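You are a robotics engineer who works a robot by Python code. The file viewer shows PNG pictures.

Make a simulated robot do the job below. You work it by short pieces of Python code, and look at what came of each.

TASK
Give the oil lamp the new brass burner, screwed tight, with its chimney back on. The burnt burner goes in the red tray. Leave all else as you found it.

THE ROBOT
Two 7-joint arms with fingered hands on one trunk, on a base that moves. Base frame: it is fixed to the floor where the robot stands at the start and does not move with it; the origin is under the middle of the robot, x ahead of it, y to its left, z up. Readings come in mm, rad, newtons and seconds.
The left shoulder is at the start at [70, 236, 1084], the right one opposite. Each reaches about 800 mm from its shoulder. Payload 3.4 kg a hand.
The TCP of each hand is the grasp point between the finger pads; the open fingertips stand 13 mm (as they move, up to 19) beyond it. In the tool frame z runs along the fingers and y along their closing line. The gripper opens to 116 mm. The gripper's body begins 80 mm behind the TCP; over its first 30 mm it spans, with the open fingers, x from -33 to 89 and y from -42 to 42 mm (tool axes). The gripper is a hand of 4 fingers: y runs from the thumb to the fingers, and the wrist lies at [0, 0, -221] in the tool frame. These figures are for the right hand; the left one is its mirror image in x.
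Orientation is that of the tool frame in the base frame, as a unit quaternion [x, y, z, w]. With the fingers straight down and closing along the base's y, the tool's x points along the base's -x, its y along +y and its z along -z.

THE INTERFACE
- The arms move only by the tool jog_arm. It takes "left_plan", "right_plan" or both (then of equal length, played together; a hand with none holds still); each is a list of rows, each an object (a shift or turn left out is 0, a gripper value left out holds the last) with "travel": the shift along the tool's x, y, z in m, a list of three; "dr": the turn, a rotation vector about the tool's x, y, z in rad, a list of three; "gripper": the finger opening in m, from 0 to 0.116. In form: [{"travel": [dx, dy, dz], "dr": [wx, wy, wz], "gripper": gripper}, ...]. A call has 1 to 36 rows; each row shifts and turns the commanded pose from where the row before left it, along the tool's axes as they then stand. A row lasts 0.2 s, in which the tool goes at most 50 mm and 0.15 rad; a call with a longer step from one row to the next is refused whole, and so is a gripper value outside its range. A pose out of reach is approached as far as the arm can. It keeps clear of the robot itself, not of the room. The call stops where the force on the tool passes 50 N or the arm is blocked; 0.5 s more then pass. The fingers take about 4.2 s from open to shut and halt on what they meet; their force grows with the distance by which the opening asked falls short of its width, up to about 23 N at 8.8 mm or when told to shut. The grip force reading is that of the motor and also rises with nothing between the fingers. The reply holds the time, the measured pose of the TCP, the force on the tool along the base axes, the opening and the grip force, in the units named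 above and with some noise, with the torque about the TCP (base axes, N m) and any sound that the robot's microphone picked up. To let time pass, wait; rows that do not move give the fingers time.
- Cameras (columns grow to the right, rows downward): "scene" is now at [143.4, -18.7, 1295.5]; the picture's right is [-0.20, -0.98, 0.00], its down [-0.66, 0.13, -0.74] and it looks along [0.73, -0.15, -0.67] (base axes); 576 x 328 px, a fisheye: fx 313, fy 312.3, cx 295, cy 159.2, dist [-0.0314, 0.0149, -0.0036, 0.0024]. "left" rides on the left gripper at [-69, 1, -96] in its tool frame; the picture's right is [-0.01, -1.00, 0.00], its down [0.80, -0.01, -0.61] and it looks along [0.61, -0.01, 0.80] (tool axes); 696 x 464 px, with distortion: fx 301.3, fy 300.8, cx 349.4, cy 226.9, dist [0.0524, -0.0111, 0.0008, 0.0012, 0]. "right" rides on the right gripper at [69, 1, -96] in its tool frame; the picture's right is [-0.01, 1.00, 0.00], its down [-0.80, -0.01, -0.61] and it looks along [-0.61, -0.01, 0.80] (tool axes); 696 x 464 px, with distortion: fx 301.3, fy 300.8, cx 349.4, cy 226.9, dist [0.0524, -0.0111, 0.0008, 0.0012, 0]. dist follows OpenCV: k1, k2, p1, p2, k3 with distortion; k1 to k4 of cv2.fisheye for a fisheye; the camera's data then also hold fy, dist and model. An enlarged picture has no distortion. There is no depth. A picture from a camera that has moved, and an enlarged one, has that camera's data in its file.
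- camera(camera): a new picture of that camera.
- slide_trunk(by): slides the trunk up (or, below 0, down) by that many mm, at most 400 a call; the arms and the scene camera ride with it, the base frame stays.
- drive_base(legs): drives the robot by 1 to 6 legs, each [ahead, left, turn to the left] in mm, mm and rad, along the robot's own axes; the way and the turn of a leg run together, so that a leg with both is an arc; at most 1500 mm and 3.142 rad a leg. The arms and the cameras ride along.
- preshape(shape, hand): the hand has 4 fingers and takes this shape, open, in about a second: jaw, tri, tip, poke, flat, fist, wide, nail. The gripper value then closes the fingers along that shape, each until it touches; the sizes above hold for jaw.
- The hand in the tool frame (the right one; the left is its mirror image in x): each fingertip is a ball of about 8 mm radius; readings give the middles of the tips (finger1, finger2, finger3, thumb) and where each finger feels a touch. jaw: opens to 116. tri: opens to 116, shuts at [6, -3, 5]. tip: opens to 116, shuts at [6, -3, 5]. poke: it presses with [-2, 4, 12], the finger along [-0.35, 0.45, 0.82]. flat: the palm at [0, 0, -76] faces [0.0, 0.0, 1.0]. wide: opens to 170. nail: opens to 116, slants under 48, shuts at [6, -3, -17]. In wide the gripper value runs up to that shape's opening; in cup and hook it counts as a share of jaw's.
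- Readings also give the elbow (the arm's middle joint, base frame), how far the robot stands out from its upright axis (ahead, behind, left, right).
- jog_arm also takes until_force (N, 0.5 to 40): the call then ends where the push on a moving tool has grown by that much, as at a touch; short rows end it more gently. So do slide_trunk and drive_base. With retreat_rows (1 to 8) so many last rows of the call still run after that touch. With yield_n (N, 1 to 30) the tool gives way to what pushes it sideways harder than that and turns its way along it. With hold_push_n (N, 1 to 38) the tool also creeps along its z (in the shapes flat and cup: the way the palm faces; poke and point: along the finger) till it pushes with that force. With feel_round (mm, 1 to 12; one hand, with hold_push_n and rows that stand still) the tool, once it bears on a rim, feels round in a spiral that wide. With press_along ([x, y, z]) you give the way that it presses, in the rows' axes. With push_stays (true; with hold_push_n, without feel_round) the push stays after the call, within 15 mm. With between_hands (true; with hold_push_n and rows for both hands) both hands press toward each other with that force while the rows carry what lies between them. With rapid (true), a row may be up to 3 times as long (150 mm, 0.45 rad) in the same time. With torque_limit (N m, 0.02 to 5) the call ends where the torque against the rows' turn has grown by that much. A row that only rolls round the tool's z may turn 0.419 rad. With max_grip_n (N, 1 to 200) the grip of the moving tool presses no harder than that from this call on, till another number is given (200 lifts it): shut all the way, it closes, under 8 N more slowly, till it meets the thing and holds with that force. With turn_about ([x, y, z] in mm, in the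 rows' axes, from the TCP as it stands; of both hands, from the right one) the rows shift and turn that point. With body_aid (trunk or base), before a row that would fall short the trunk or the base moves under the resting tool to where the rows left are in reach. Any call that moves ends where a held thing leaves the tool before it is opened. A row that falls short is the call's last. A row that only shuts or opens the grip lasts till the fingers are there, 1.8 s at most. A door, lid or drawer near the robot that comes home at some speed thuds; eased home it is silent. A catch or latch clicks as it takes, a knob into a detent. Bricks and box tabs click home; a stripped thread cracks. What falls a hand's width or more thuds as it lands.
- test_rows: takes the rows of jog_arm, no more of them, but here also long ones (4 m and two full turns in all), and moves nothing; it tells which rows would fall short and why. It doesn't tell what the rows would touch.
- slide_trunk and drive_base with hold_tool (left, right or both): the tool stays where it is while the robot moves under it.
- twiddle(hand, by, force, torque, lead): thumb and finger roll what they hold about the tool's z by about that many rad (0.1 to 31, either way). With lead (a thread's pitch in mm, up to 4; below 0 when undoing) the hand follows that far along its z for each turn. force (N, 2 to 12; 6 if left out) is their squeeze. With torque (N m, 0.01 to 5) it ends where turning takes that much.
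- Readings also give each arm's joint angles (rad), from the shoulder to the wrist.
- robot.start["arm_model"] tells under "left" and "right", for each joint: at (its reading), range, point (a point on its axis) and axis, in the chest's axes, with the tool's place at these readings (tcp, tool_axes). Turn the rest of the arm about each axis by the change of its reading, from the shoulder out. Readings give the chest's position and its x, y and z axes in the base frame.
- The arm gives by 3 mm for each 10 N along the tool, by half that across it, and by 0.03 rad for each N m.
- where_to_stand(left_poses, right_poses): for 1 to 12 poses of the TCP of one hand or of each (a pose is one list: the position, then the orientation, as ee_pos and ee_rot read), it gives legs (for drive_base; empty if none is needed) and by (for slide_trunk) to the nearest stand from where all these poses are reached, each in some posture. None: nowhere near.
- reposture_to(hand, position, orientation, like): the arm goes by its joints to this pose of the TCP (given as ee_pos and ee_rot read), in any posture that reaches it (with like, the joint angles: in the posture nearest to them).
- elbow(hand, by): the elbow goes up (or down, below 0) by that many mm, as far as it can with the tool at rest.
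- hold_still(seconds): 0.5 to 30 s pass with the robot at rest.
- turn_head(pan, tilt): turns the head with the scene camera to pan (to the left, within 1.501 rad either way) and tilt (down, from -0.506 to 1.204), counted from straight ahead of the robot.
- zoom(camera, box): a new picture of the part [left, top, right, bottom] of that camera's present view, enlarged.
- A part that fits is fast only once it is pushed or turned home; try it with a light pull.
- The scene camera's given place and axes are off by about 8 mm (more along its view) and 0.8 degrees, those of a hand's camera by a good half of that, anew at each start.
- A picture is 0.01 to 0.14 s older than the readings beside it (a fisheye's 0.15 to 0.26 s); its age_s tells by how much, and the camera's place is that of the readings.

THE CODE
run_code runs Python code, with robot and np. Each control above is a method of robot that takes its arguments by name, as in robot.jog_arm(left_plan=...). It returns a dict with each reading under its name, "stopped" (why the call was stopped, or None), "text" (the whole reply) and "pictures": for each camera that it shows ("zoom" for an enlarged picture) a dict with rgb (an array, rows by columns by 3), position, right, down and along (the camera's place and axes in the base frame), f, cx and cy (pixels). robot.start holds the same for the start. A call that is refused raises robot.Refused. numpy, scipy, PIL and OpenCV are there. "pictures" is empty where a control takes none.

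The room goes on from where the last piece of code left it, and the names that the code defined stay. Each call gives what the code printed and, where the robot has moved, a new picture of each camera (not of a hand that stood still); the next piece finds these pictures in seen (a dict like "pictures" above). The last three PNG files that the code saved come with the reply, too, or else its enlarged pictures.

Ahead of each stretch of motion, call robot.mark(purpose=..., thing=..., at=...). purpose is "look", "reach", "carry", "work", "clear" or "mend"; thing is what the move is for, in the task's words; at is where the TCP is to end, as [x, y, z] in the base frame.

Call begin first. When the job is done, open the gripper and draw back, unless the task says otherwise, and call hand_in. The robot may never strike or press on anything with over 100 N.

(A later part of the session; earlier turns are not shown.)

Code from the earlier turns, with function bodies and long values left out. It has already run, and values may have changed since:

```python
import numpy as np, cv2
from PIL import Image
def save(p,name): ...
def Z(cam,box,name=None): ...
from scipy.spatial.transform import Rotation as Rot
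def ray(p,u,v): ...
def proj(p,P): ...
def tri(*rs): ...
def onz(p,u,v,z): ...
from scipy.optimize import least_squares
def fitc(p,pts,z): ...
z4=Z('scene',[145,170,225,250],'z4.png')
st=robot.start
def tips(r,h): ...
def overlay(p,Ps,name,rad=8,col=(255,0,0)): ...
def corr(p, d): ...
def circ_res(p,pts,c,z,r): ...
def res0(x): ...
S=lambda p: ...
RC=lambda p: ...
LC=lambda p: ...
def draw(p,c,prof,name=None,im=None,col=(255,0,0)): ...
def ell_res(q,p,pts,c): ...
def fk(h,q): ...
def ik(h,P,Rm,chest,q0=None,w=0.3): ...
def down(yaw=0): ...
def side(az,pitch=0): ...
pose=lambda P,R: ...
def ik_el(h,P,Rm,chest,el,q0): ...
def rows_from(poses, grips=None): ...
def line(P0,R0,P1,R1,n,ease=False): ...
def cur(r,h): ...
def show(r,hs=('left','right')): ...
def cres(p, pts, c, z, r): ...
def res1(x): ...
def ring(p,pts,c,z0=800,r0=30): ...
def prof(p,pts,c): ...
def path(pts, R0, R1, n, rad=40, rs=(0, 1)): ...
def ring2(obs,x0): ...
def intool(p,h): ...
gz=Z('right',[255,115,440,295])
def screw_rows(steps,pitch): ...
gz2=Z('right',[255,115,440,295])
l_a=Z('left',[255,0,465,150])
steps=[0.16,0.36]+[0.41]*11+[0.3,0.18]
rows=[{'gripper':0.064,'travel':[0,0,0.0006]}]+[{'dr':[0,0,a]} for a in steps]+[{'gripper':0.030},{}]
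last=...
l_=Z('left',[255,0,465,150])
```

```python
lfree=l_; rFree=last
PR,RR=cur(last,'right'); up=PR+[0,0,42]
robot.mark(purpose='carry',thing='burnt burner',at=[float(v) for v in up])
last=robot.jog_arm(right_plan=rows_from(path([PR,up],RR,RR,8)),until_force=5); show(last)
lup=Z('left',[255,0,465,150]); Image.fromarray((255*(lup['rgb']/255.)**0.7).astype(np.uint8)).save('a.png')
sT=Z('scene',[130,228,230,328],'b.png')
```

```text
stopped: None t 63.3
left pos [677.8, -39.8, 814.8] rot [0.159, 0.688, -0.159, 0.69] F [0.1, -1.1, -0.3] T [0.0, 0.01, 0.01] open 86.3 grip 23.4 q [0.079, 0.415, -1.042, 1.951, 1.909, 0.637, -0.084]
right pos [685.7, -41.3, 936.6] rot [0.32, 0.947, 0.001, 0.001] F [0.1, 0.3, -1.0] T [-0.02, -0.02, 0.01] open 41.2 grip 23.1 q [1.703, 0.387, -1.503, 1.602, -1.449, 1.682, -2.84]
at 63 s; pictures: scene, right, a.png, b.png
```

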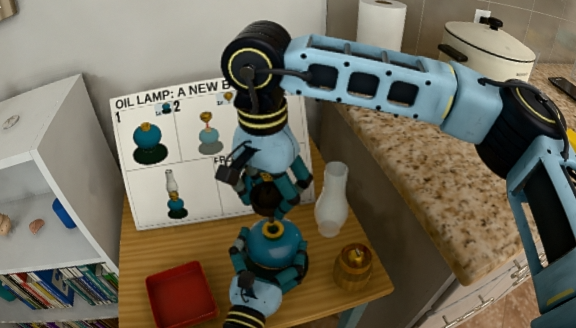

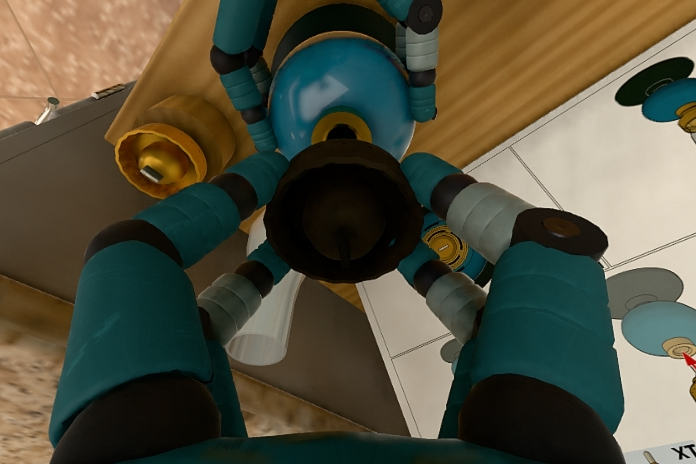

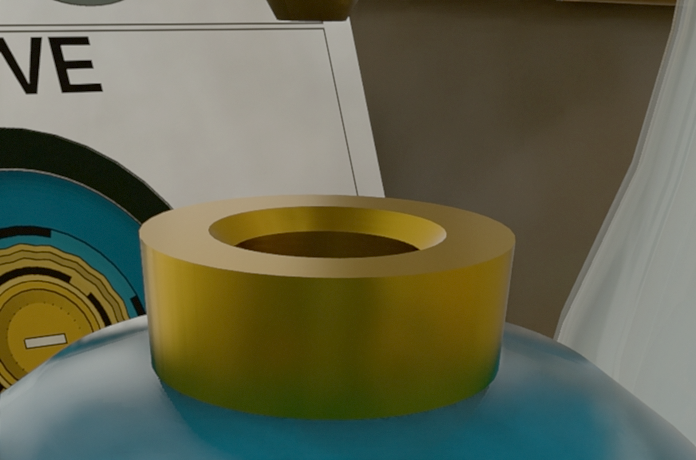

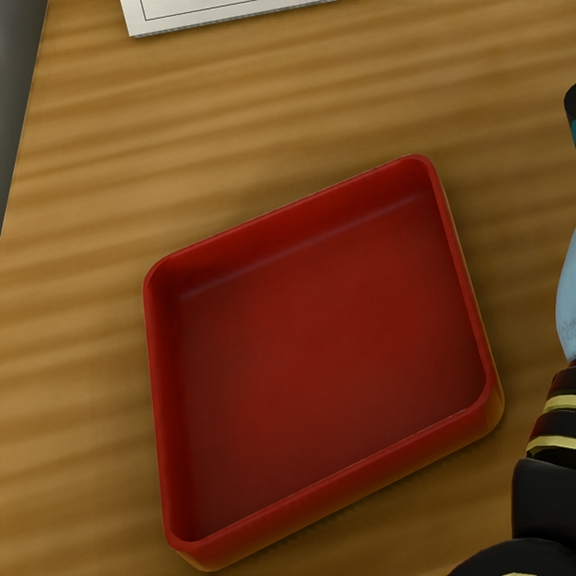

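```python
cs=[tri(ray(S(z4),*a),ray(S(sT),*b)) for a,b in (((116,183),(149,270)),((423,88),(424,156)),((497,288),(493,395)),((158,409),(175,548)))]
for c in cs: print(c)
TRc=np.mean([c[0] for c in cs],0); print(TRc)
col=[(140,235),(165,210),(230,198),(328,194),(430,203),(490,218),(515,238),(490,259),(420,273),(328,277),(235,270),(165,253)]
COL=least_squares(lambda q:cres(LC(lup),col,q[:2],q[2],18.0),[684,-42,858]).x; print('collar by left cam',COL)
prof(LC(lup),[(277,19),(347,19),(268,0),(355,0)],COL[:2]); prof(LC(lfree),[(228,170),(412,170),(231,225),(410,225),(243,243),(400,242),(145,143),(496,148)],COL[:2]); prof(LC(lup),[(209,231),(446,233)],COL[:2])
PR,RR=cur(last,'right')
dg=(cs[1][0]-cs[3][0]); dg[2]=0; dg/=np.linalg.norm(dg)
Rt=Rot.from_rotvec(np.cross([0,0,1],-dg)*np.radians(20))*down(-2.05)
tip=np.r_[TRc[:2],745]+33*dg; Pt=tip-Rt.apply([0,0,58.6]); print(dg,Pt,Rt.as_matrix())
rp=path([PR,[Pt[0]+8,Pt[1]+4,935],Pt+[0,0,10]],RR,Rt,18,rad=60,rs=(0,0.85))
rows=rows_from(rp); print(max(np.linalg.norm(r_['dr']) for r_ in rows))
print(robot.test_rows(right_plan=rows)['text'])
```

```text
(array([664.48, 217.42, 768.34]), [0.2087649779878647, 0.2087649779878509])
(array([696.26, 108.25, 765.95]), [0.9945412311389438, 0.9945412311388582])
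(array([587.5 ,  77.47, 767.46]), [0.17228075515749053, 0.1722807551575234])
(array([557.69, 187.72, 767.16]), [0.06739203263995376, 0.06739203263990011])
[626.48 147.71 767.23]
collar by left cam [685.26 -42.3  857.07]
(277, 19) z 873.6 r 4.7
(347, 19) z 873.6 r -1.4
(268, 0) z 874.9 r 5.4
(355, 0) z 875.0 r -2.0
(228, 170) z 862.1 r 9.4
(412, 170) z 862.3 r -7.8
(231, 225) z 857.4 r 9.3
(410, 225) z 857.7 r -8.0
(243, 243) z 855.8 r 8.2
(400, 242) z 856.1 r -7.1
(145, 143) z 864.4 r 16.8
(496, 148) z 864.5 r -15.3
(209, 231) z 857.0 r 11.4
(446, 233) z 857.2 r -11.5
[ 0.87 -0.5   0.  ] [637.72 141.27 800.07] [[ 0.46  0.84  0.3 ]
 [ 0.89 -0.43 -0.17]
 [-0.01  0.34 -0.94]]
0.12837738960581233
every row is in reach
right fingertips at the last pose, as now bent (base frame): [[669.0, 145.0, 814.0], [651.0, 112.0, 814.0], [605.0, 135.0, 795.0], [624.0, 170.0, 796.0]]
at 63 s; pictures: scene
```

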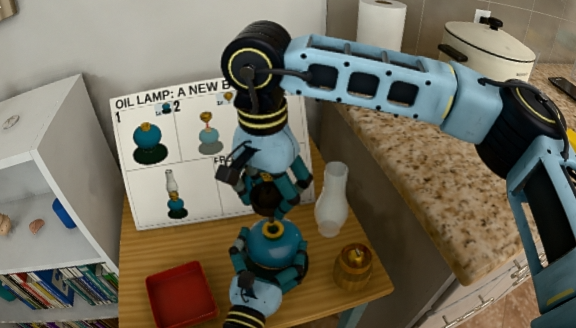

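```python
Pt=tip-Rt.apply([0,0,63])
rp=path([PR,[Pt[0]+8,Pt[1]+4,940],Pt+[0,0,8]],RR,Rt,18,rad=55,rs=(0,0.85))
robot.mark(purpose='carry',thing='burnt burner',at=[float(v) for v in Pt])
last=robot.jog_arm(right_plan=rows_from(rp)); show(last)
if not last['stopped']:
    d=Rt.inv().apply([0,0,-0.002])
    last=robot.jog_arm(right_plan=[{'travel':[float(v) for v in d]}]*9,until_force=2); show(last,['right'])
sT2=Z('scene',[120,188,260,328],'b.png')
```

```text
stopped: None t 68.5
left pos [677.8, -39.7, 814.8] rot [0.158, 0.689, -0.158, 0.69] F [0.6, -3.6, 0.7] T [0.03, 0.02, 0.03] open 86.3 grip 23.1 q [0.079, 0.415, -1.042, 1.95, 1.909, 0.637, -0.084]
right pos [635.1, 142.4, 810.0] rot [0.841, 0.513, 0.083, 0.151] F [1.0, 0.6, -0.4] T [-0.01, -0.01, -0.03] open 41.4 grip 23.3 q [1.616, -0.354, -1.824, 1.246, -1.745, 1.511, -1.045]
stopped: stopped in row 6 (right hand): the force on the tool changed by as much as was asked; the commanded pose now lies on the row's line, as far along as the tool got t 70.3
right pos [634.7, 140.1, 803.1] rot [0.841, 0.513, 0.084, 0.151] F [0.2, -0.6, -0.7] T [0.0, 0.02, 0.01] open 41.4 grip 23.2 q [1.606, -0.353, -1.836, 1.246, -1.752, 1.499, -1.042]
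at 70 s; pictures: scene, right, left, b.png
```

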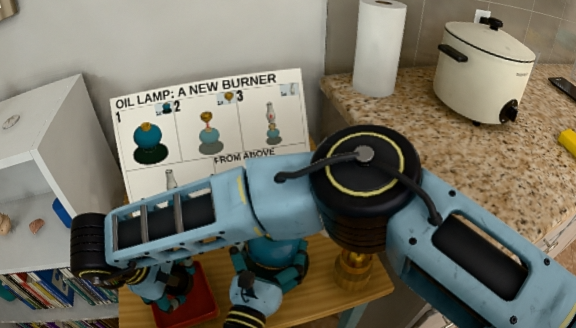

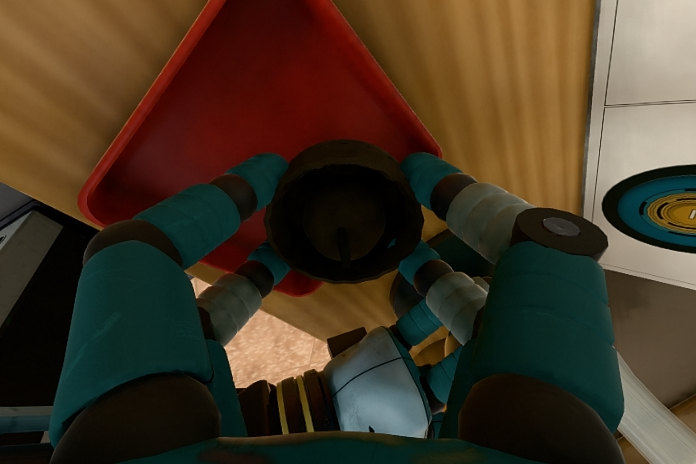

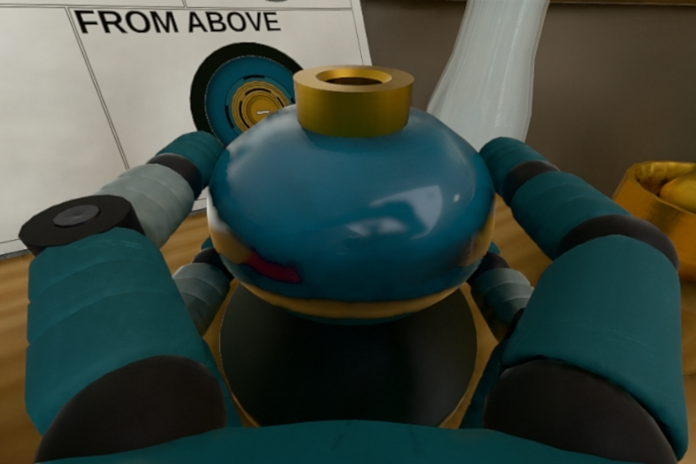

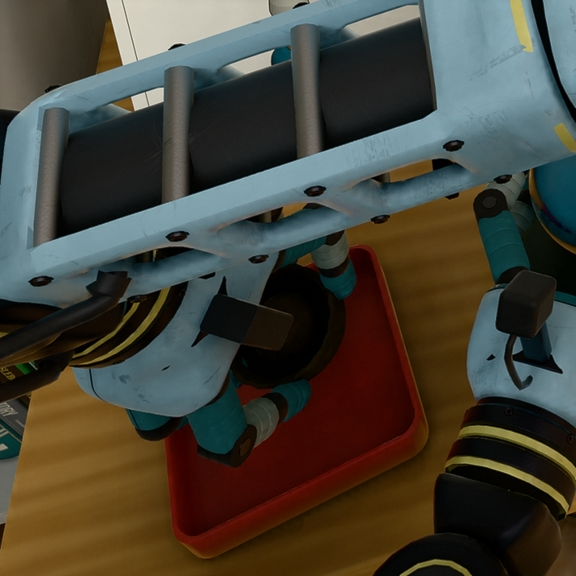

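```python
PR,RR=cur(last,'right')
robot.mark(purpose='clear',thing='burnt burner',at=[float(v) for v in PR])
last=robot.jog_arm(right_plan=[{'gripper':0.070},{'gripper':0.100}]); print(last['text'])
sT2=Z('scene',[120,188,260,328],'b.png')
```

```text
time_s: 72.6
left_ee_pos: [677.8, -39.7, 814.8]
left_ee_rot: [0.159, 0.688, -0.159, 0.689]
left_ft_force: [0.3, -2.9, -0.3]
left_mean force: [0.51, -2.71, 0.01]
left_torque: [-0.01, -0.03, -0.01]
left_opening: 86.3
left_grip_force: 22.9
left_shape: jaw
left_fingertips: [[-19.5, 52.9, 5.0], [19.3, 49.2, 4.9], [18.3, -49.1, 4.8], [-19.4, -50.3, 5.0]]
left_touch: [[-16.7, 48.6, 4.1], [15.8, 44.4, 2.9], [15.9, -44.1, 5.6], [-17.2, -46.8, 5.9]]
left_joint angles: [0.079, 0.415, -1.042, 1.95, 1.909, 0.637, -0.084]
left_elbow: [329.9, 322.8, 827.0]
right_ee_pos: [635.0, 142.4, 803.4]
right_ee_rot: [0.841, 0.512, 0.084, 0.152]
right_ft_force: [0.1, 0.7, 0.4]
right_mean force: [0.01, 0.0, -0.2]
right_torque: [-0.01, 0.0, 0.01]
right_opening: 100.8
right_grip_force: 0.0
right_shape: jaw
right_fingertips: [[19.3, 57.7, 5.6], [-18.7, 57.3, 3.7], [-19.8, -57.8, 5.0], [18.7, -57.8, 4.9]]
right_joint angles: [1.606, -0.356, -1.836, 1.243, -1.752, 1.501, -1.044]
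right_elbow: [541.0, -117.1, 1086.0]
right joints allow a turn about the tool's z of: [4.189, -1.92]
trunk travel left (down, up): [-591.0, 349.0]
robot x, y, heading: [223.1, -4.7, -0.006]
stands out: [494.0, 263.0, 392.0, 303.0]
chest position: [225.4, 0.3, 1084.6]
chest axes: [[1.0, -0.0041, -0.0023], [0.0041, 1.0, -0.0005], [0.0023, 0.0005, 1.0]]
head pan, tilt: [-0.199, 0.731]
at 73 s; pictures: scene, right, b.png
```

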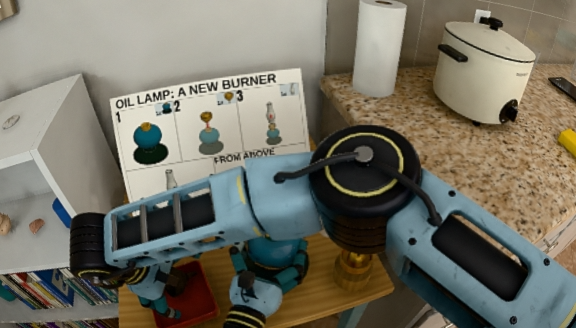

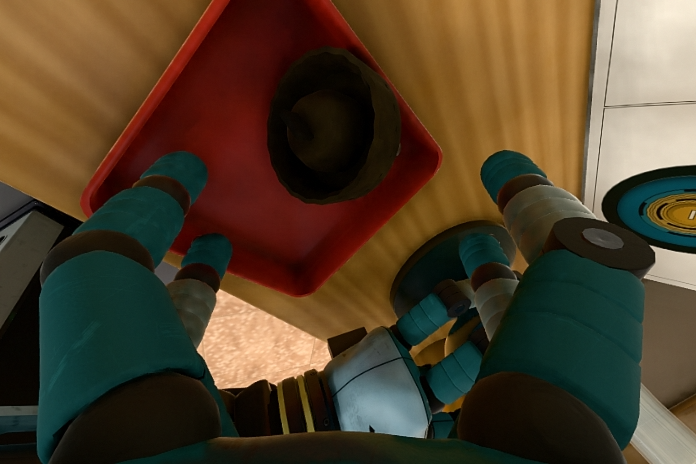

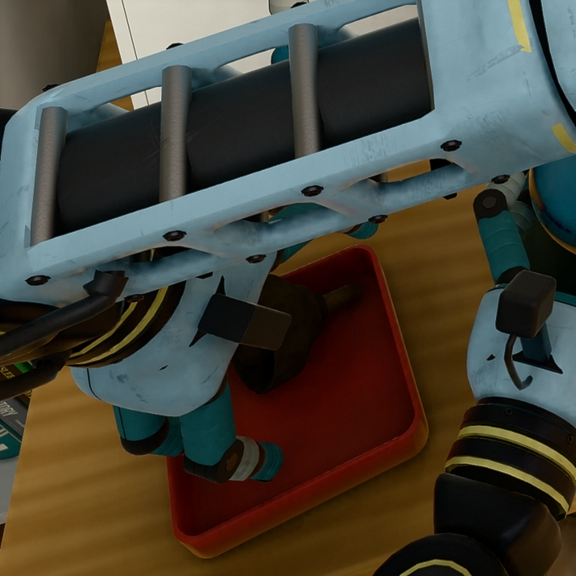

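```python
def onx(p,u,v,x):
    o,d=ray(p,u,v); return o+d*(x-o[0])/d[0]
rt=intool(st['pictures']['right'],'right')
for o,kn,mid in ((41,(560,227),(455,198)),(58,(578,233),(478,195)),(70,(598,238),(498,198)),(100,(603,238),(527,195))): print(o,onx(rt,*kn,29),onx(rt,*mid,19))
print('thumb70',onx(rt,100,275,19),onx(rt,195,200,19))
def hand_spheres(P,R,o):
    ty=o/2+8; ky=np.interp(o,[20,41,58,70,100],[54,57,60,63,64]); kz=np.interp(o,[20,41,70,100],[-37,-40,-45,-46])
    out=[]
    for sx in (-19,19):
        for sy in (-1,1):
            ch=np.array([[sx,sy*30,-78],[sx,sy*ky,kz],[sx,sy*ty,5]])
            for a,b,ra,rb in ((ch[0],ch[1],12,12),(ch[1],ch[2],11,9)):
                for t in np.linspace(0,1,7): out.append([*(P+R.apply(a+(b-a)*t)),ra+(rb-ra)*t])
    return np.array(out)
LS=hand_spheres(*cur(last,'left'),86)
B2=np.array([627.5,-178.])
for yaw in (-0.7,-0.85,-1.0,-1.15,-1.3,-1.6):
    m=[]
    for z in (811,825,840):
        H=hand_spheres(np.r_[B2,z],down(yaw),66)
        dl=(np.linalg.norm(H[:,None,:3]-LS[None,:,:3],axis=2)-H[:,None,3]-LS[None,:,3]).min()
        dc=(np.linalg.norm(H[:,:2]-[748,-166],axis=1)-H[:,3]-np.interp(H[:,2],[741,760,790,815,850,870,911],[24,24,34,33,25,21,21])).min()
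        dk=(H[:,1]-H[:,3]-(-301+(H[:,0]-493)*0.11)).min(); m.append([dl,dc,dk])
    print(yaw,np.min(m,0))
```

```text
41 [ 29.    48.51 -41.42] [ 19.    35.82 -12.74]
58 [ 29.    51.03 -43.56] [ 19.    43.6  -10.99]
70 [ 29.    54.01 -45.25] [ 19.    49.16 -12.91]
100 [ 29.    55.   -45.25] [ 19.    58.83 -11.21]
thumb70 [ 19.   -54.74 -45.87] [ 19.   -46.74 -13.51]
-0.7 [17.07 34.04 39.34]
-0.85 [20.04 27.17 44.76]
-1.0 [25.52 22.39 51.33]
-1.15 [32.37 20.35 58.91]
-1.3 [40.21 21.41 67.32]
-1.6 [55.07 22.26 68.65]
at 73 s; pictures: none, as the robot has not moved
```

```python
PR,RR=cur(last,'right'); RN=down(-0.85); on=np.r_[B2,843]
rp=path([PR,[645,140,955],[675,-20,960],np.r_[B2,955],on],RR,RN,22,rad=[70,60,55],rs=(0.15,0.8))
rows=rows_from(rp,[None]*4+list(np.linspace(100,68,9)[1:])+[None]*10)
print(max(np.linalg.norm(r_['dr']) for r_ in rows),max(np.linalg.norm(r_['travel']) for r_ in rows))
t=robot.test_rows(right_plan=rows)['text']; print(t)
if t.startswith('every'):
    robot.mark(purpose='reach',thing='new brass burner',at=[627.5,-178.,811.])
    last=robot.jog_arm(right_plan=rows); show(last)
    rz=Z('right',[265,100,425,270]); draw(RC(rz),B2,[(814.5,29.6)],'a.png'); sz=Z('scene',[260,178,410,328],'b.png')
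```

```text
0.11912574281514464 0.03395028279473511
every row is in reach
right fingertips at the last pose, as now bent (base frame): [[658.0, -126.0, 838.0], [683.0, -155.0, 839.0], [596.0, -231.0, 838.0], [571.0, -203.0, 838.0]]
stopped: None t 78.7
left pos [677.8, -39.8, 814.8] rot [0.159, 0.688, -0.159, 0.69] F [1.7, 1.3, 0.3] T [-0.03, -0.02, 0.0] open 86.3 grip 22.7 q [0.079, 0.417, -1.04, 1.951, 1.909, 0.637, -0.082]
right pos [626.9, -179.0, 844.4] rot [0.415, 0.91, 0.0, 0.0] F [0.7, 0.5, 0.9] T [-0.03, -0.03, 0.0] open 67.4 grip 0.0 q [1.527, 0.946, -1.58, 2.098, -1.62, 1.546, -2.707]
at 79 s; pictures: scene, right, left, a.png, b.png
```

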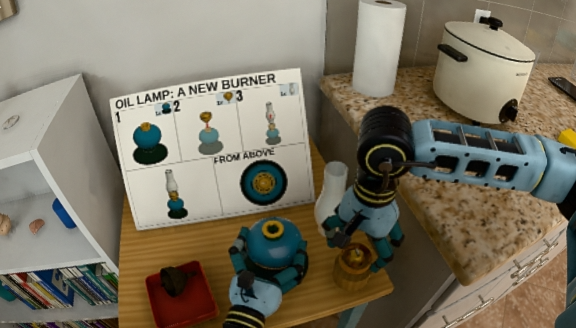

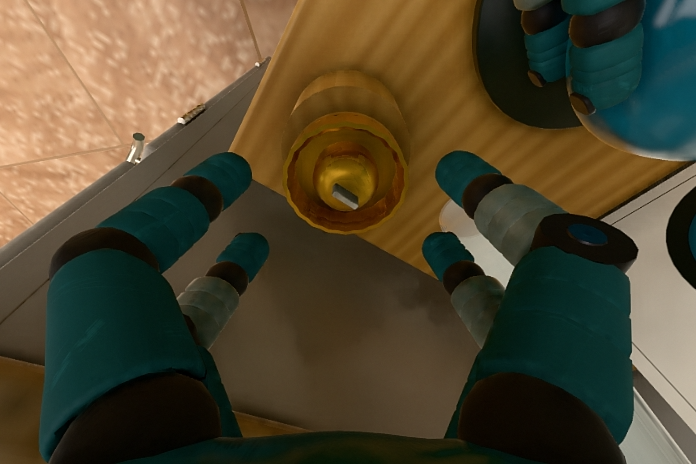

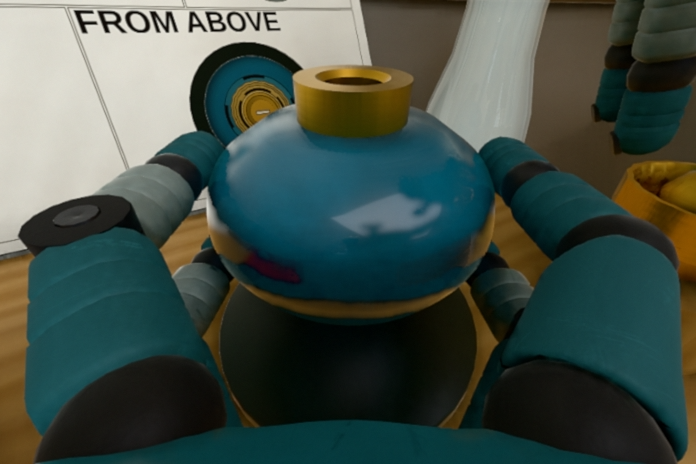

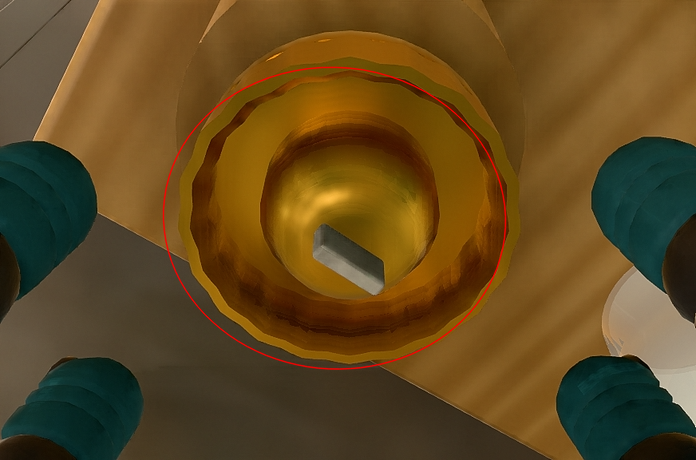

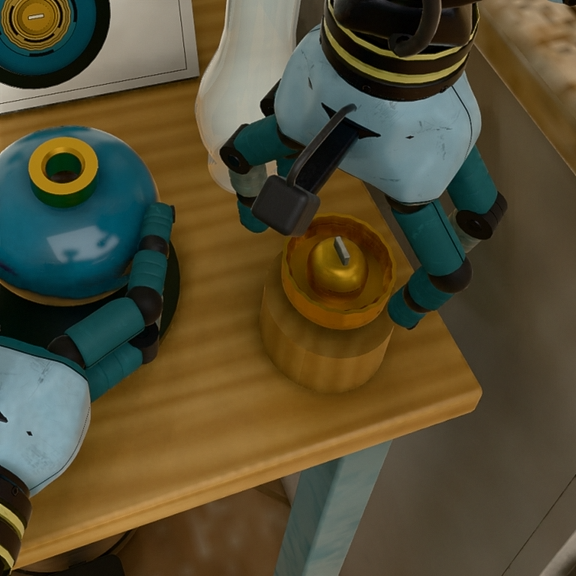

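```python
def rimfit(p,pts,z0): return least_squares(lambda q:cres(intool(p,'right'),pts,q[:2],q[2],29.5),[0,0,z0]).x
a=rimfit(rz,[(179,205),(191,148),(228,97),(285,66),(350,57),(415,69),(470,101),(507,152),(521,213),(505,279),(465,327),(410,357),(345,364),(280,349),(226,314),(192,265)],30)
ref=rimfit(gz2,[(137,270),(152,205),(195,152),(265,120),(340,114),(415,124),(478,157),(523,210),(542,275),(526,345),(478,393),(410,422),(338,429),(262,417),(198,383),(154,333)],-3)
print(a,ref)
PR,RR=cur(last,'right'); d=a-ref; d[2]=np.clip(d[2],32.5,35); G=PR+RR.apply(d); print(d,G)
robot.mark(purpose='reach',thing='new brass burner',at=[float(v) for v in G])
rows=rows_from(path([PR,G],RR,RR,5),[None,None,None,64,60])+[{'gripper':0.030},{},{}]
last=robot.jog_arm(right_plan=rows); print(last['text'])
gz3=Z('right',[255,115,440,295]); Image.fromarray((255*(np.hstack([gz2['rgb'],gz3['rgb']])/255.)**0.7).astype(np.uint8)).save('a.png')
```

```text
[ 0.68  0.31 28.83] [-0.03  0.07 -5.39]
[ 0.71  0.24 34.23] [ 626.62 -178.3   810.17]
time_s: 81.8
left_ee_pos: [677.8, -39.9, 814.8]
left_ee_rot: [0.159, 0.688, -0.158, 0.69]
left_ft_force: [0.8, 0.5, -0.2]
left_mean force: [0.46, 0.76, 0.19]
left_torque: [-0.01, 0.01, -0.01]
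left_opening: 86.3
left_grip_force: 23.6
left_shape: jaw
left_fingertips: [[-19.5, 52.9, 5.0], [18.5, 49.7, 4.2], [19.2, -48.4, 5.7], [-19.4, -50.3, 5.0]]
left_touch: [[-16.9, 48.9, 4.1], [16.7, 44.1, 3.8], [16.4, -43.6, 5.4], [-17.1, -46.7, 5.7]]
left_joint angles: [0.079, 0.417, -1.04, 1.951, 1.909, 0.637, -0.082]
left_elbow: [329.9, 322.8, 827.0]
right_ee_pos: [626.6, -177.6, 807.4]
right_ee_rot: [0.415, 0.91, 0.0, 0.0]
right_ft_force: [0.4, 0.1, 0.4]
right_mean force: [0.18, -0.34, 0.04]
right_torque: [0.01, 0.02, 0.0]
right_opening: 40.3
right_grip_force: 23.6
right_shape: jaw
right_fingertips: [[19.2, 26.9, 4.2], [-18.7, 28.0, 4.3], [-19.1, -27.2, 4.2], [19.1, -26.5, 4.1]]
right_touch: [[15.9, 23.6, 4.7], [-17.0, 24.1, 4.2], [-16.7, -24.0, 3.5], [17.5, -21.9, 3.2]]
right_joint angles: [1.461, 0.937, -1.623, 2.084, -1.702, 1.48, -2.707]
right_elbow: [474.4, -440.6, 1059.6]
right joints allow a turn about the tool's z of: [5.76, -0.175]
trunk travel left (down, up): [-591.0, 349.0]
robot x, y, heading: [223.1, -4.7, -0.006]
stands out: [494.0, 263.0, 392.0, 502.0]
chest position: [224.9, -0.5, 1083.2]
chest axes: [[1.0, -0.0041, -0.0023], [0.0041, 1.0, 0.0005], [0.0023, -0.0005, 1.0]]
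head pan, tilt: [-0.199, 0.731]
at 82 s; pictures: scene, right, a.png
```

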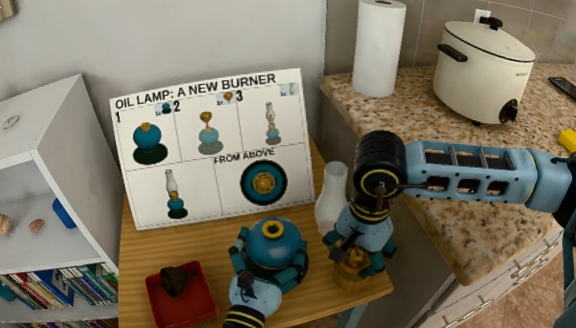

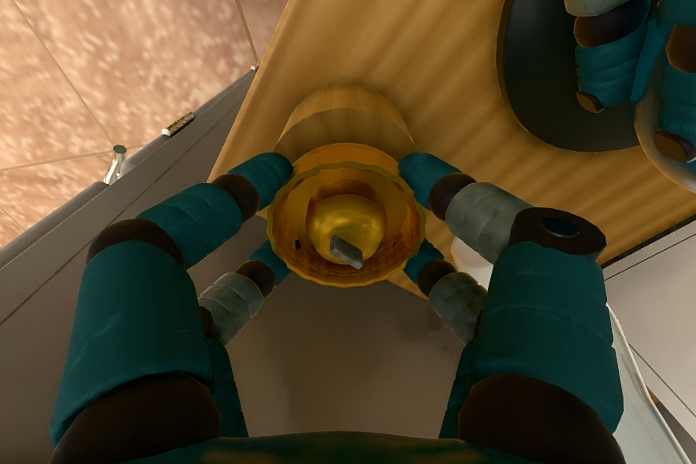

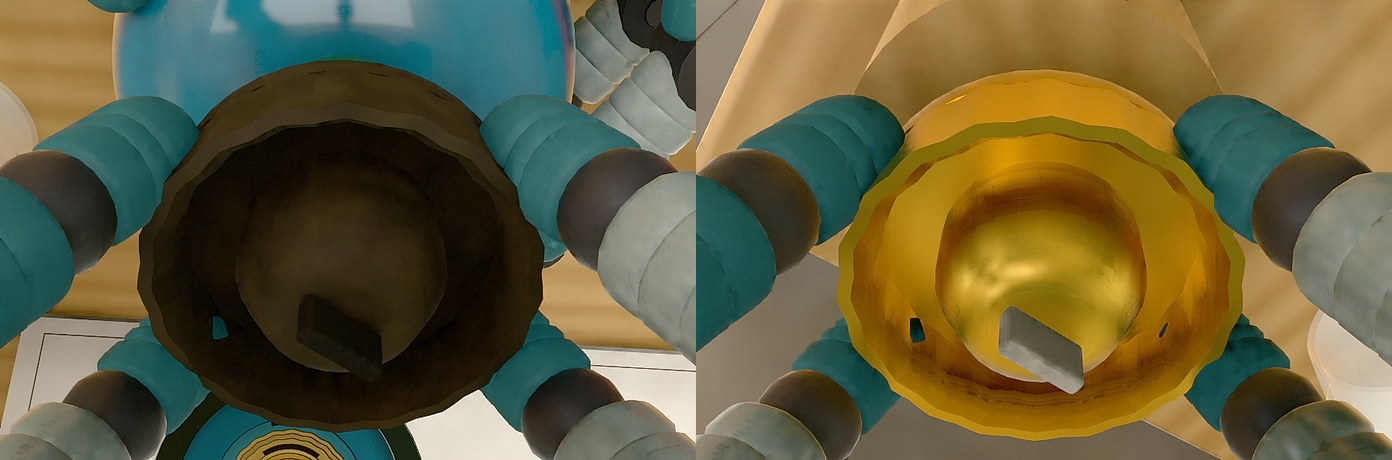

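```python
save(gz3,'a.png'); Image.fromarray((255*(gz2['rgb']/255.)**0.5).astype(np.uint8)).save('b.png')
lN=Z('left',[590,110,696,300],'c.png')
```

```text
at 82 s; pictures: a.png, b.png, c.png
```

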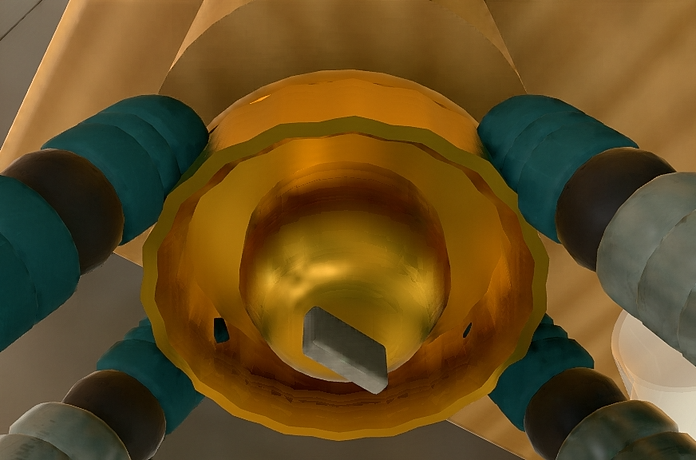

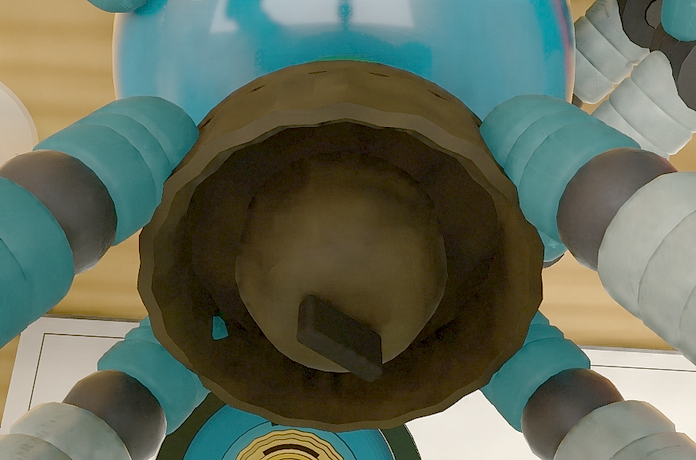

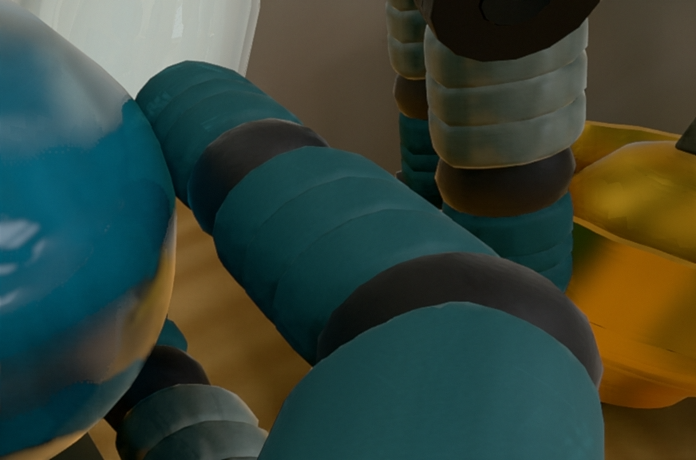

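```python
PR,RR=cur(last,'right'); L=np.array([684.3,-42.4]); oc=np.r_[L,925]
robot.mark(purpose='carry',thing='new brass burner',at=[float(v) for v in oc])
last=robot.jog_arm(right_plan=[{'travel':[0,0,-t_]} for t_ in (0.002,0.004,0.005,0.005,0.005,0.005,0.005,0.005,0.005)],until_force=6); show(last,['right'])
p_=robot.camera(camera='right')['pictures']['right']; save(p_,'a.png')
```

```text
stopped: None t 84.2
right pos [628.0, -178.8, 849.4] rot [0.415, 0.91, 0.0, 0.0] F [0.4, 0.0, -1.0] T [-0.03, 0.04, -0.04] open 40.3 grip 23.2 q [1.525, 0.946, -1.559, 2.101, -1.611, 1.564, -2.707]
at 84 s; pictures: scene, right, a.png
```

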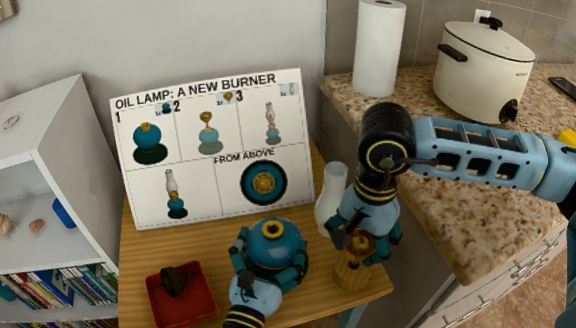

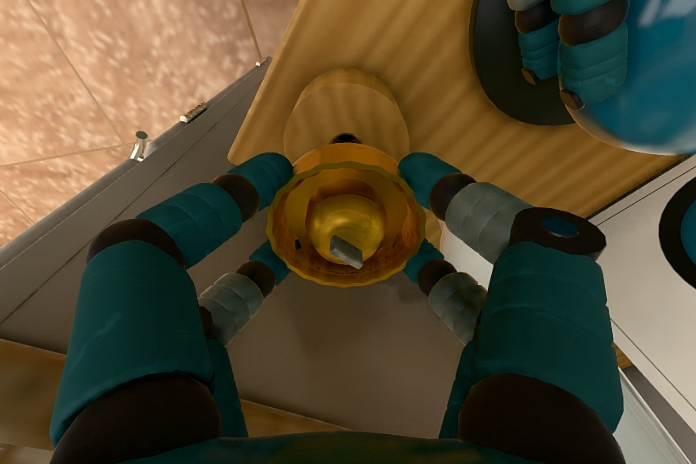

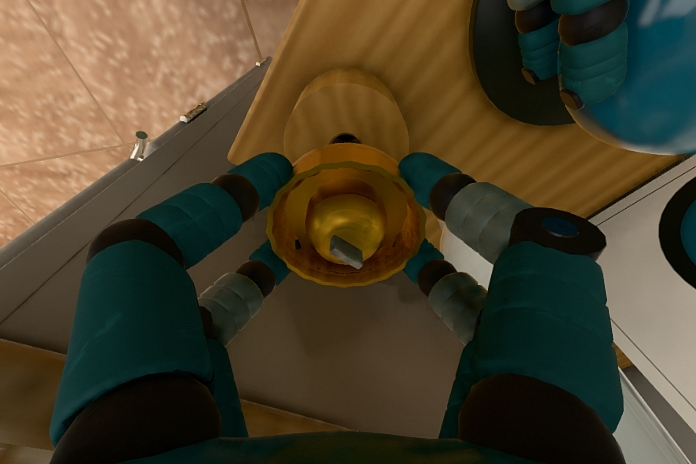

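```python
PR,RR=cur(last,'right'); PR=np.array([627.3,-178.2,849.0]); RI=down(-0.64); oc=np.r_[L,922]
rp=path([PR,[PR[0],PR[1],942],np.r_[L,942],oc],RR,RI,13,rad=[55,20])
robot.mark(purpose='carry',thing='new brass burner',at=[float(v) for v in oc])
last=robot.jog_arm(right_plan=rows_from(rp)); show(last)
li=Z('left',[255,0,465,150],'a.png'); si=Z('scene',[235,170,310,245],'b.png')
```

```text
stopped: None t 87.5
left pos [677.8, -39.8, 814.8] rot [0.158, 0.689, -0.158, 0.69] F [1.4, -0.8, 0.4] T [-0.02, -0.01, -0.01] open 86.2 grip 23.5 q [0.077, 0.415, -1.042, 1.946, 1.901, 0.637, -0.075]
right pos [683.2, -42.7, 921.5] rot [0.314, 0.949, 0.002, 0.0] F [0.3, 0.9, 0.4] T [-0.01, -0.01, 0.01] open 40.3 grip 22.9 q [1.651, 0.4, -1.487, 1.632, -1.492, 1.677, -2.838]
at 88 s; pictures: scene, right, left, a.png, b.png
```

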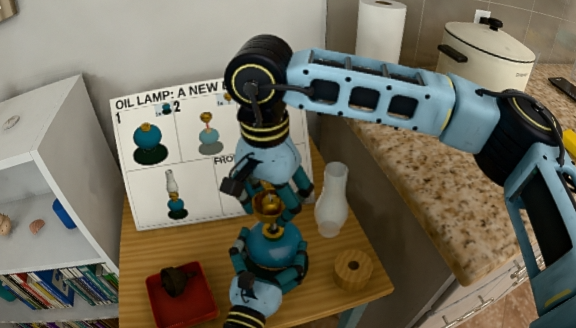

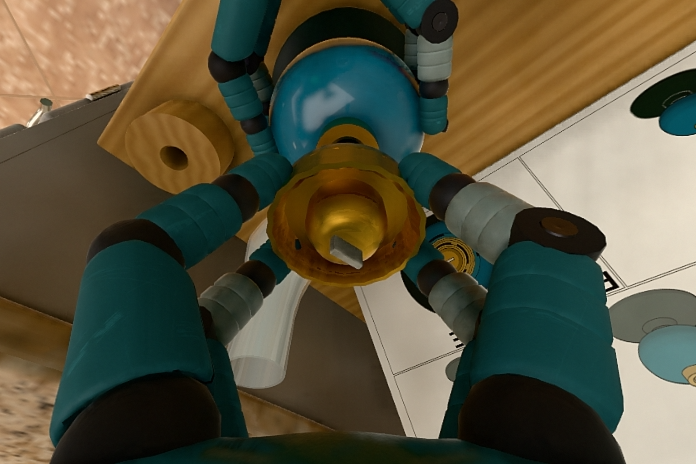

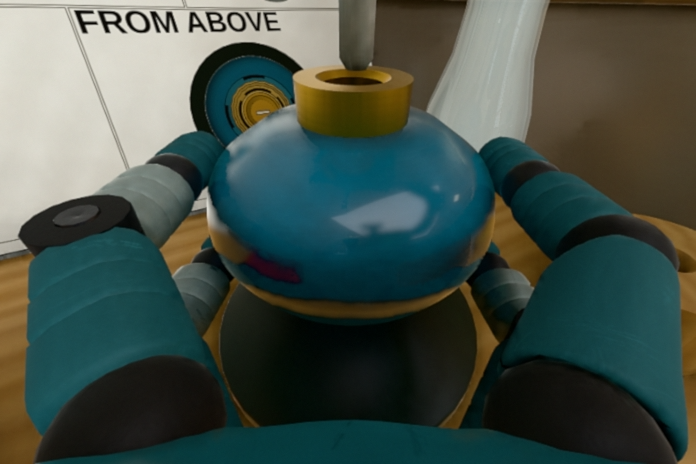

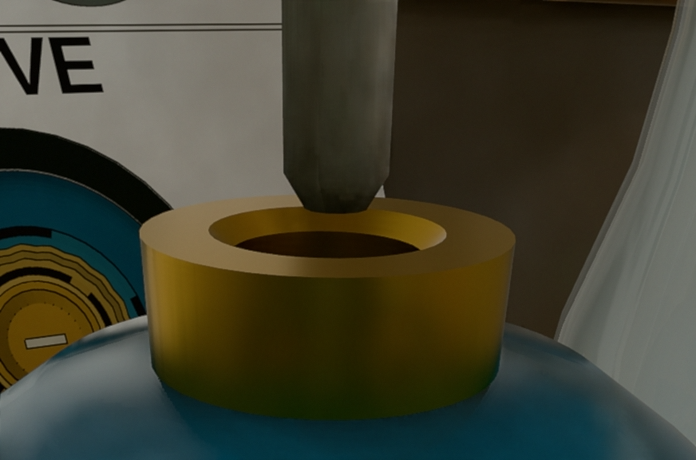

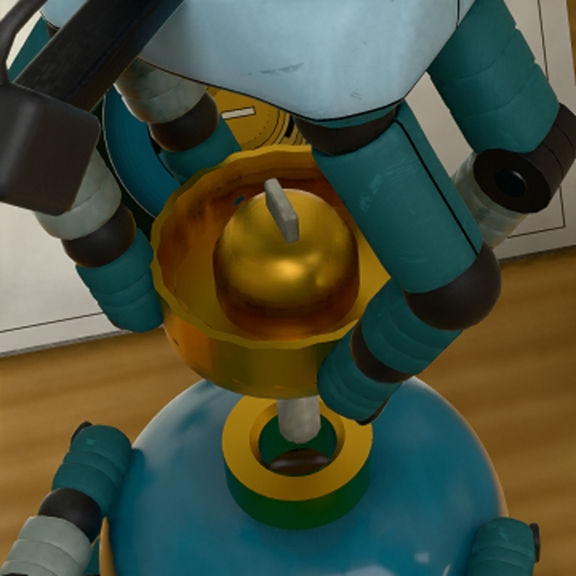

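```python
prof(LC(li),[(281,2),(397,2),(283,172),(390,174),(305,209),(367,209)],COL[:2])
ri_=Z('right',[295,100,405,175],'a.png')
print('tip',tri(ray(LC(li),336,209),ray(S(si),301,426)),'collar',tri(ray(LC(li),328,232),ray(S(si),298,439)))
```

```text
(281, 2) z 874.8 r 4.3
(397, 2) z 875.0 r -5.6
(283, 172) z 862.0 r 4.3
(390, 174) z 862.0 r -5.8
(305, 209) z 858.8 r 2.2
(367, 209) z 859.0 r -3.8
tip (array([685.46, -43.08, 858.85]), [0.1828132907609249, 0.18281329076106026]) collar (array([683.37, -41.63, 857.2 ]), [0.19912438323056428, 0.1991243832306559])
at 88 s; pictures: a.png
```

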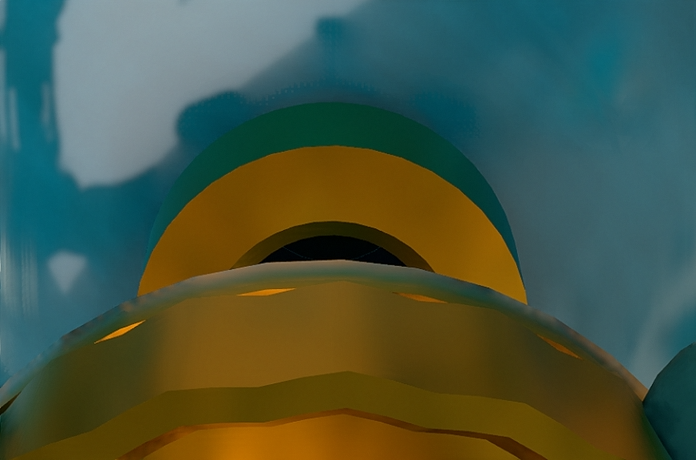

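```python
pts=[(139,292),(160,232),(205,186),(265,156),(332,145),(400,156),(460,190),(505,240),(527,300)]
PR,RR=cur(last,'right')
for z in (62,63,64):
    c=least_squares(lambda q:cres(intool(ri_,'right'),pts,q[:2],z,q[2]),[0,0,18]).x; print(z,c,RR.apply([c[0],c[1],0]))
print(rimfit(gz3,[(141,280),(155,215),(198,163),(270,126),(352,116),(425,130),(485,162),(530,218),(547,280),(531,350),(483,400),(415,430),(340,439),(265,429),(200,393),(156,340)],-6))
print(least_squares(lambda q:cres(S(si),[(221,442),(232,410),(258,390),(372,432),(362,468),(335,492),(297,500),(258,492),(232,472)],q[:2],857.2,q[2]),[684,-42,18]).x)
print(onz(S(si),301,426,859), onz(S(si),301,425,862))
```

```text
62 [ 0.45  0.83 17.82] [0.14 0.93 0.  ]
63 [ 0.01  0.82 17.94] [0.48 0.66 0.  ]
64 [-0.44  0.81 18.05] [0.83 0.39 0.  ]
[-0.1   0.75 -7.11]
[683.73 -41.73  17.83]
[685.48 -42.93 859.  ] [683.55 -42.79 862.  ]
at 88 s; pictures: none, as the robot has not moved
```

```python
d=RR.inv().apply([-0.2,0.8,0])
robot.mark(purpose='carry',thing='new brass burner',at=[683.5,-42.,891.])
rows=[{'travel':[float(d[0])/2000,float(d[1])/2000,z_]} for z_ in (0.003,0.005)]+[{'travel':[0,0,z_]} for z_ in [0.005,0.005,0.004,0.003,0.002]+[0.0012]*7]
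last=robot.jog_arm(right_plan=rows,until_force=3); show(last); print([l for l in last['text'].split('\n') if 'sound' in l or 'heard' in l])
l_=Z('left',[255,0,465,150]); Image.fromarray((255*(np.hstack([l_a['rgb'],l_['rgb']])/255.)**0.7).astype(np.uint8)).save('a.png')
```

```text
stopped: stopped in row 13 (right hand): the force on the tool changed by as much as was asked; the commanded pose now lies on the row's line, as far along as the tool got t 90.7
left pos [677.8, -39.8, 814.8] rot [0.159, 0.688, -0.159, 0.69] F [0.3, 0.2, 1.0] T [-0.07, 0.0, 0.03] open 86.2 grip 23.4 q [0.077, 0.415, -1.042, 1.946, 1.901, 0.637, -0.075]
right pos [684.3, -42.6, 890.5] rot [0.315, 0.949, 0.002, 0.001] F [-0.4, -1.2, -1.1] T [-0.03, -0.07, -0.02] open 40.4 grip 23.6 q [1.602, 0.405, -1.524, 1.648, -1.543, 1.625, -2.833]
[]
at 91 s; pictures: scene, right, a.png
```

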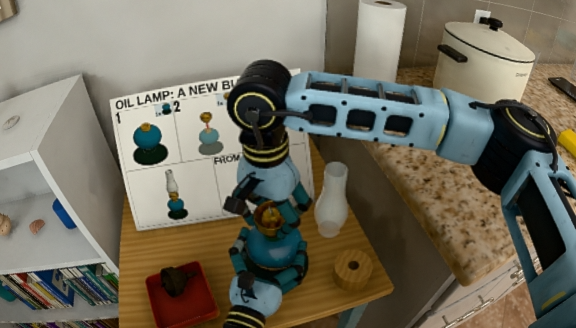

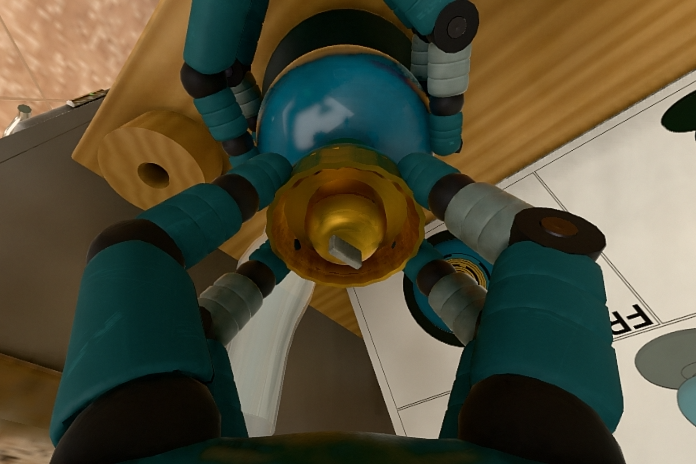

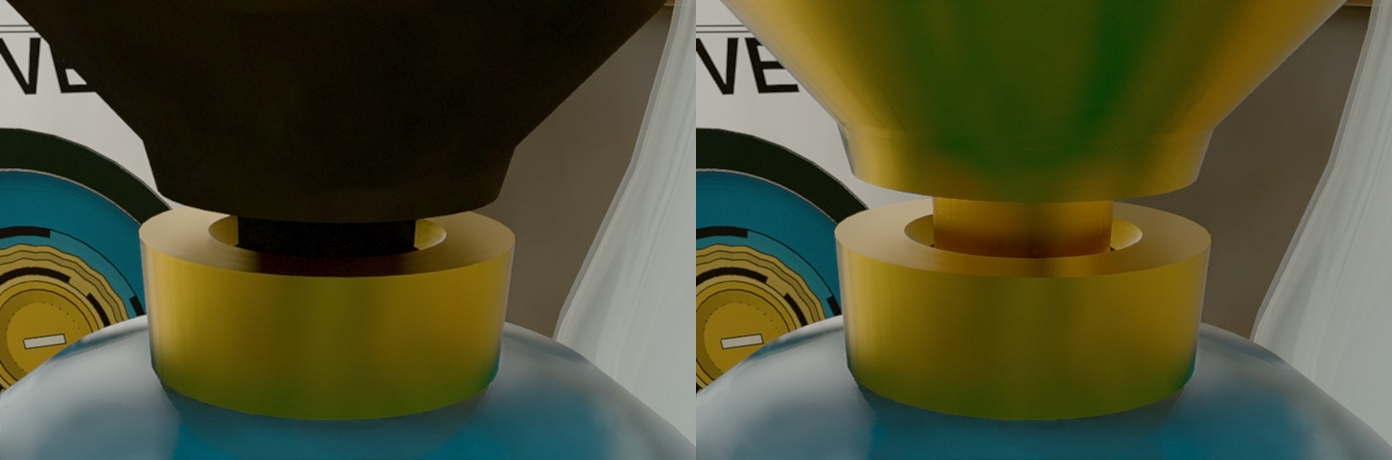

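```python
lstart=l_
robot.mark(purpose='work',thing='new brass burner',at=[684.,-42.5,888.])
last=robot.jog_arm(right_plan=screw_rows([0.08,0.16,0.28]+[0.38]*12+[0.32,0.2],2.5),hold_push_n=4,torque_limit=0.35,turn_about=[0,0.5,0]); print(last['text'])
l_=Z('left',[255,0,465,150]); Image.fromarray((255*(np.hstack([lstart['rgb'],l_['rgb']])/255.)**0.7).astype(np.uint8)).save('a.png')
```

```text
time_s: 94.8
left_ee_pos: [677.7, -39.9, 814.8]
left_ee_rot: [0.159, 0.687, -0.159, 0.691]
left_ft_force: [1.3, 0.9, 0.2]
left_torque: [-0.02, 0.0, 0.01]
left_opening: 86.0
left_grip_force: 23.3
left_shape: jaw
left_fingertips: [[-19.2, 53.9, 5.1], [18.5, 49.7, 4.2], [19.2, -48.4, 5.7], [-19.4, -50.3, 5.0]]
left_touch: [[-16.9, 49.0, 3.7], [16.0, 46.0, 3.3], [15.8, -43.2, 5.3], [-16.1, -46.7, 6.5]]
left_joint angles: [0.079, 0.415, -1.04, 1.944, 1.901, 0.635, -0.073]
left_elbow: [329.7, 323.5, 823.8]
right_ee_pos: [683.5, -41.6, 888.2]
right_ee_rot: [-0.025, 1.0, -0.001, 0.001]
right_ft_force: [-3.0, -4.6, 4.0]
right_torque: [0.04, -0.04, 0.05]
right_opening: 40.7
right_grip_force: 22.7
right_shape: jaw
right_fingertips: [[19.3, 25.7, 4.3], [-18.7, 28.0, 4.3], [-19.1, -27.2, 4.2], [18.9, -26.8, 4.6]]
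right_touch: [[15.6, 23.1, 4.6], [-16.8, 24.1, 4.6], [-15.9, -23.1, 3.7], [17.5, -23.0, 3.3]]
right_joint angles: [1.597, 0.403, -1.525, 1.642, -1.546, 1.623, 2.756]
right_elbow: [552.5, -320.9, 1096.4]
right joints allow a turn about the tool's z of: [0.175, -5.76]
trunk travel left (down, up): [-592.0, 348.0]
robot x, y, heading: [223.1, -4.7, -0.006]
stands out: [505.0, 263.0, 392.0, 378.0]
chest position: [225.0, -1.1, 1085.5]
chest axes: [[1.0, -0.004, -0.0019], [0.004, 1.0, 0.0006], [0.0019, -0.0006, 1.0]]
head pan, tilt: [-0.199, 0.731]
at 95 s; pictures: scene, right, a.png
```

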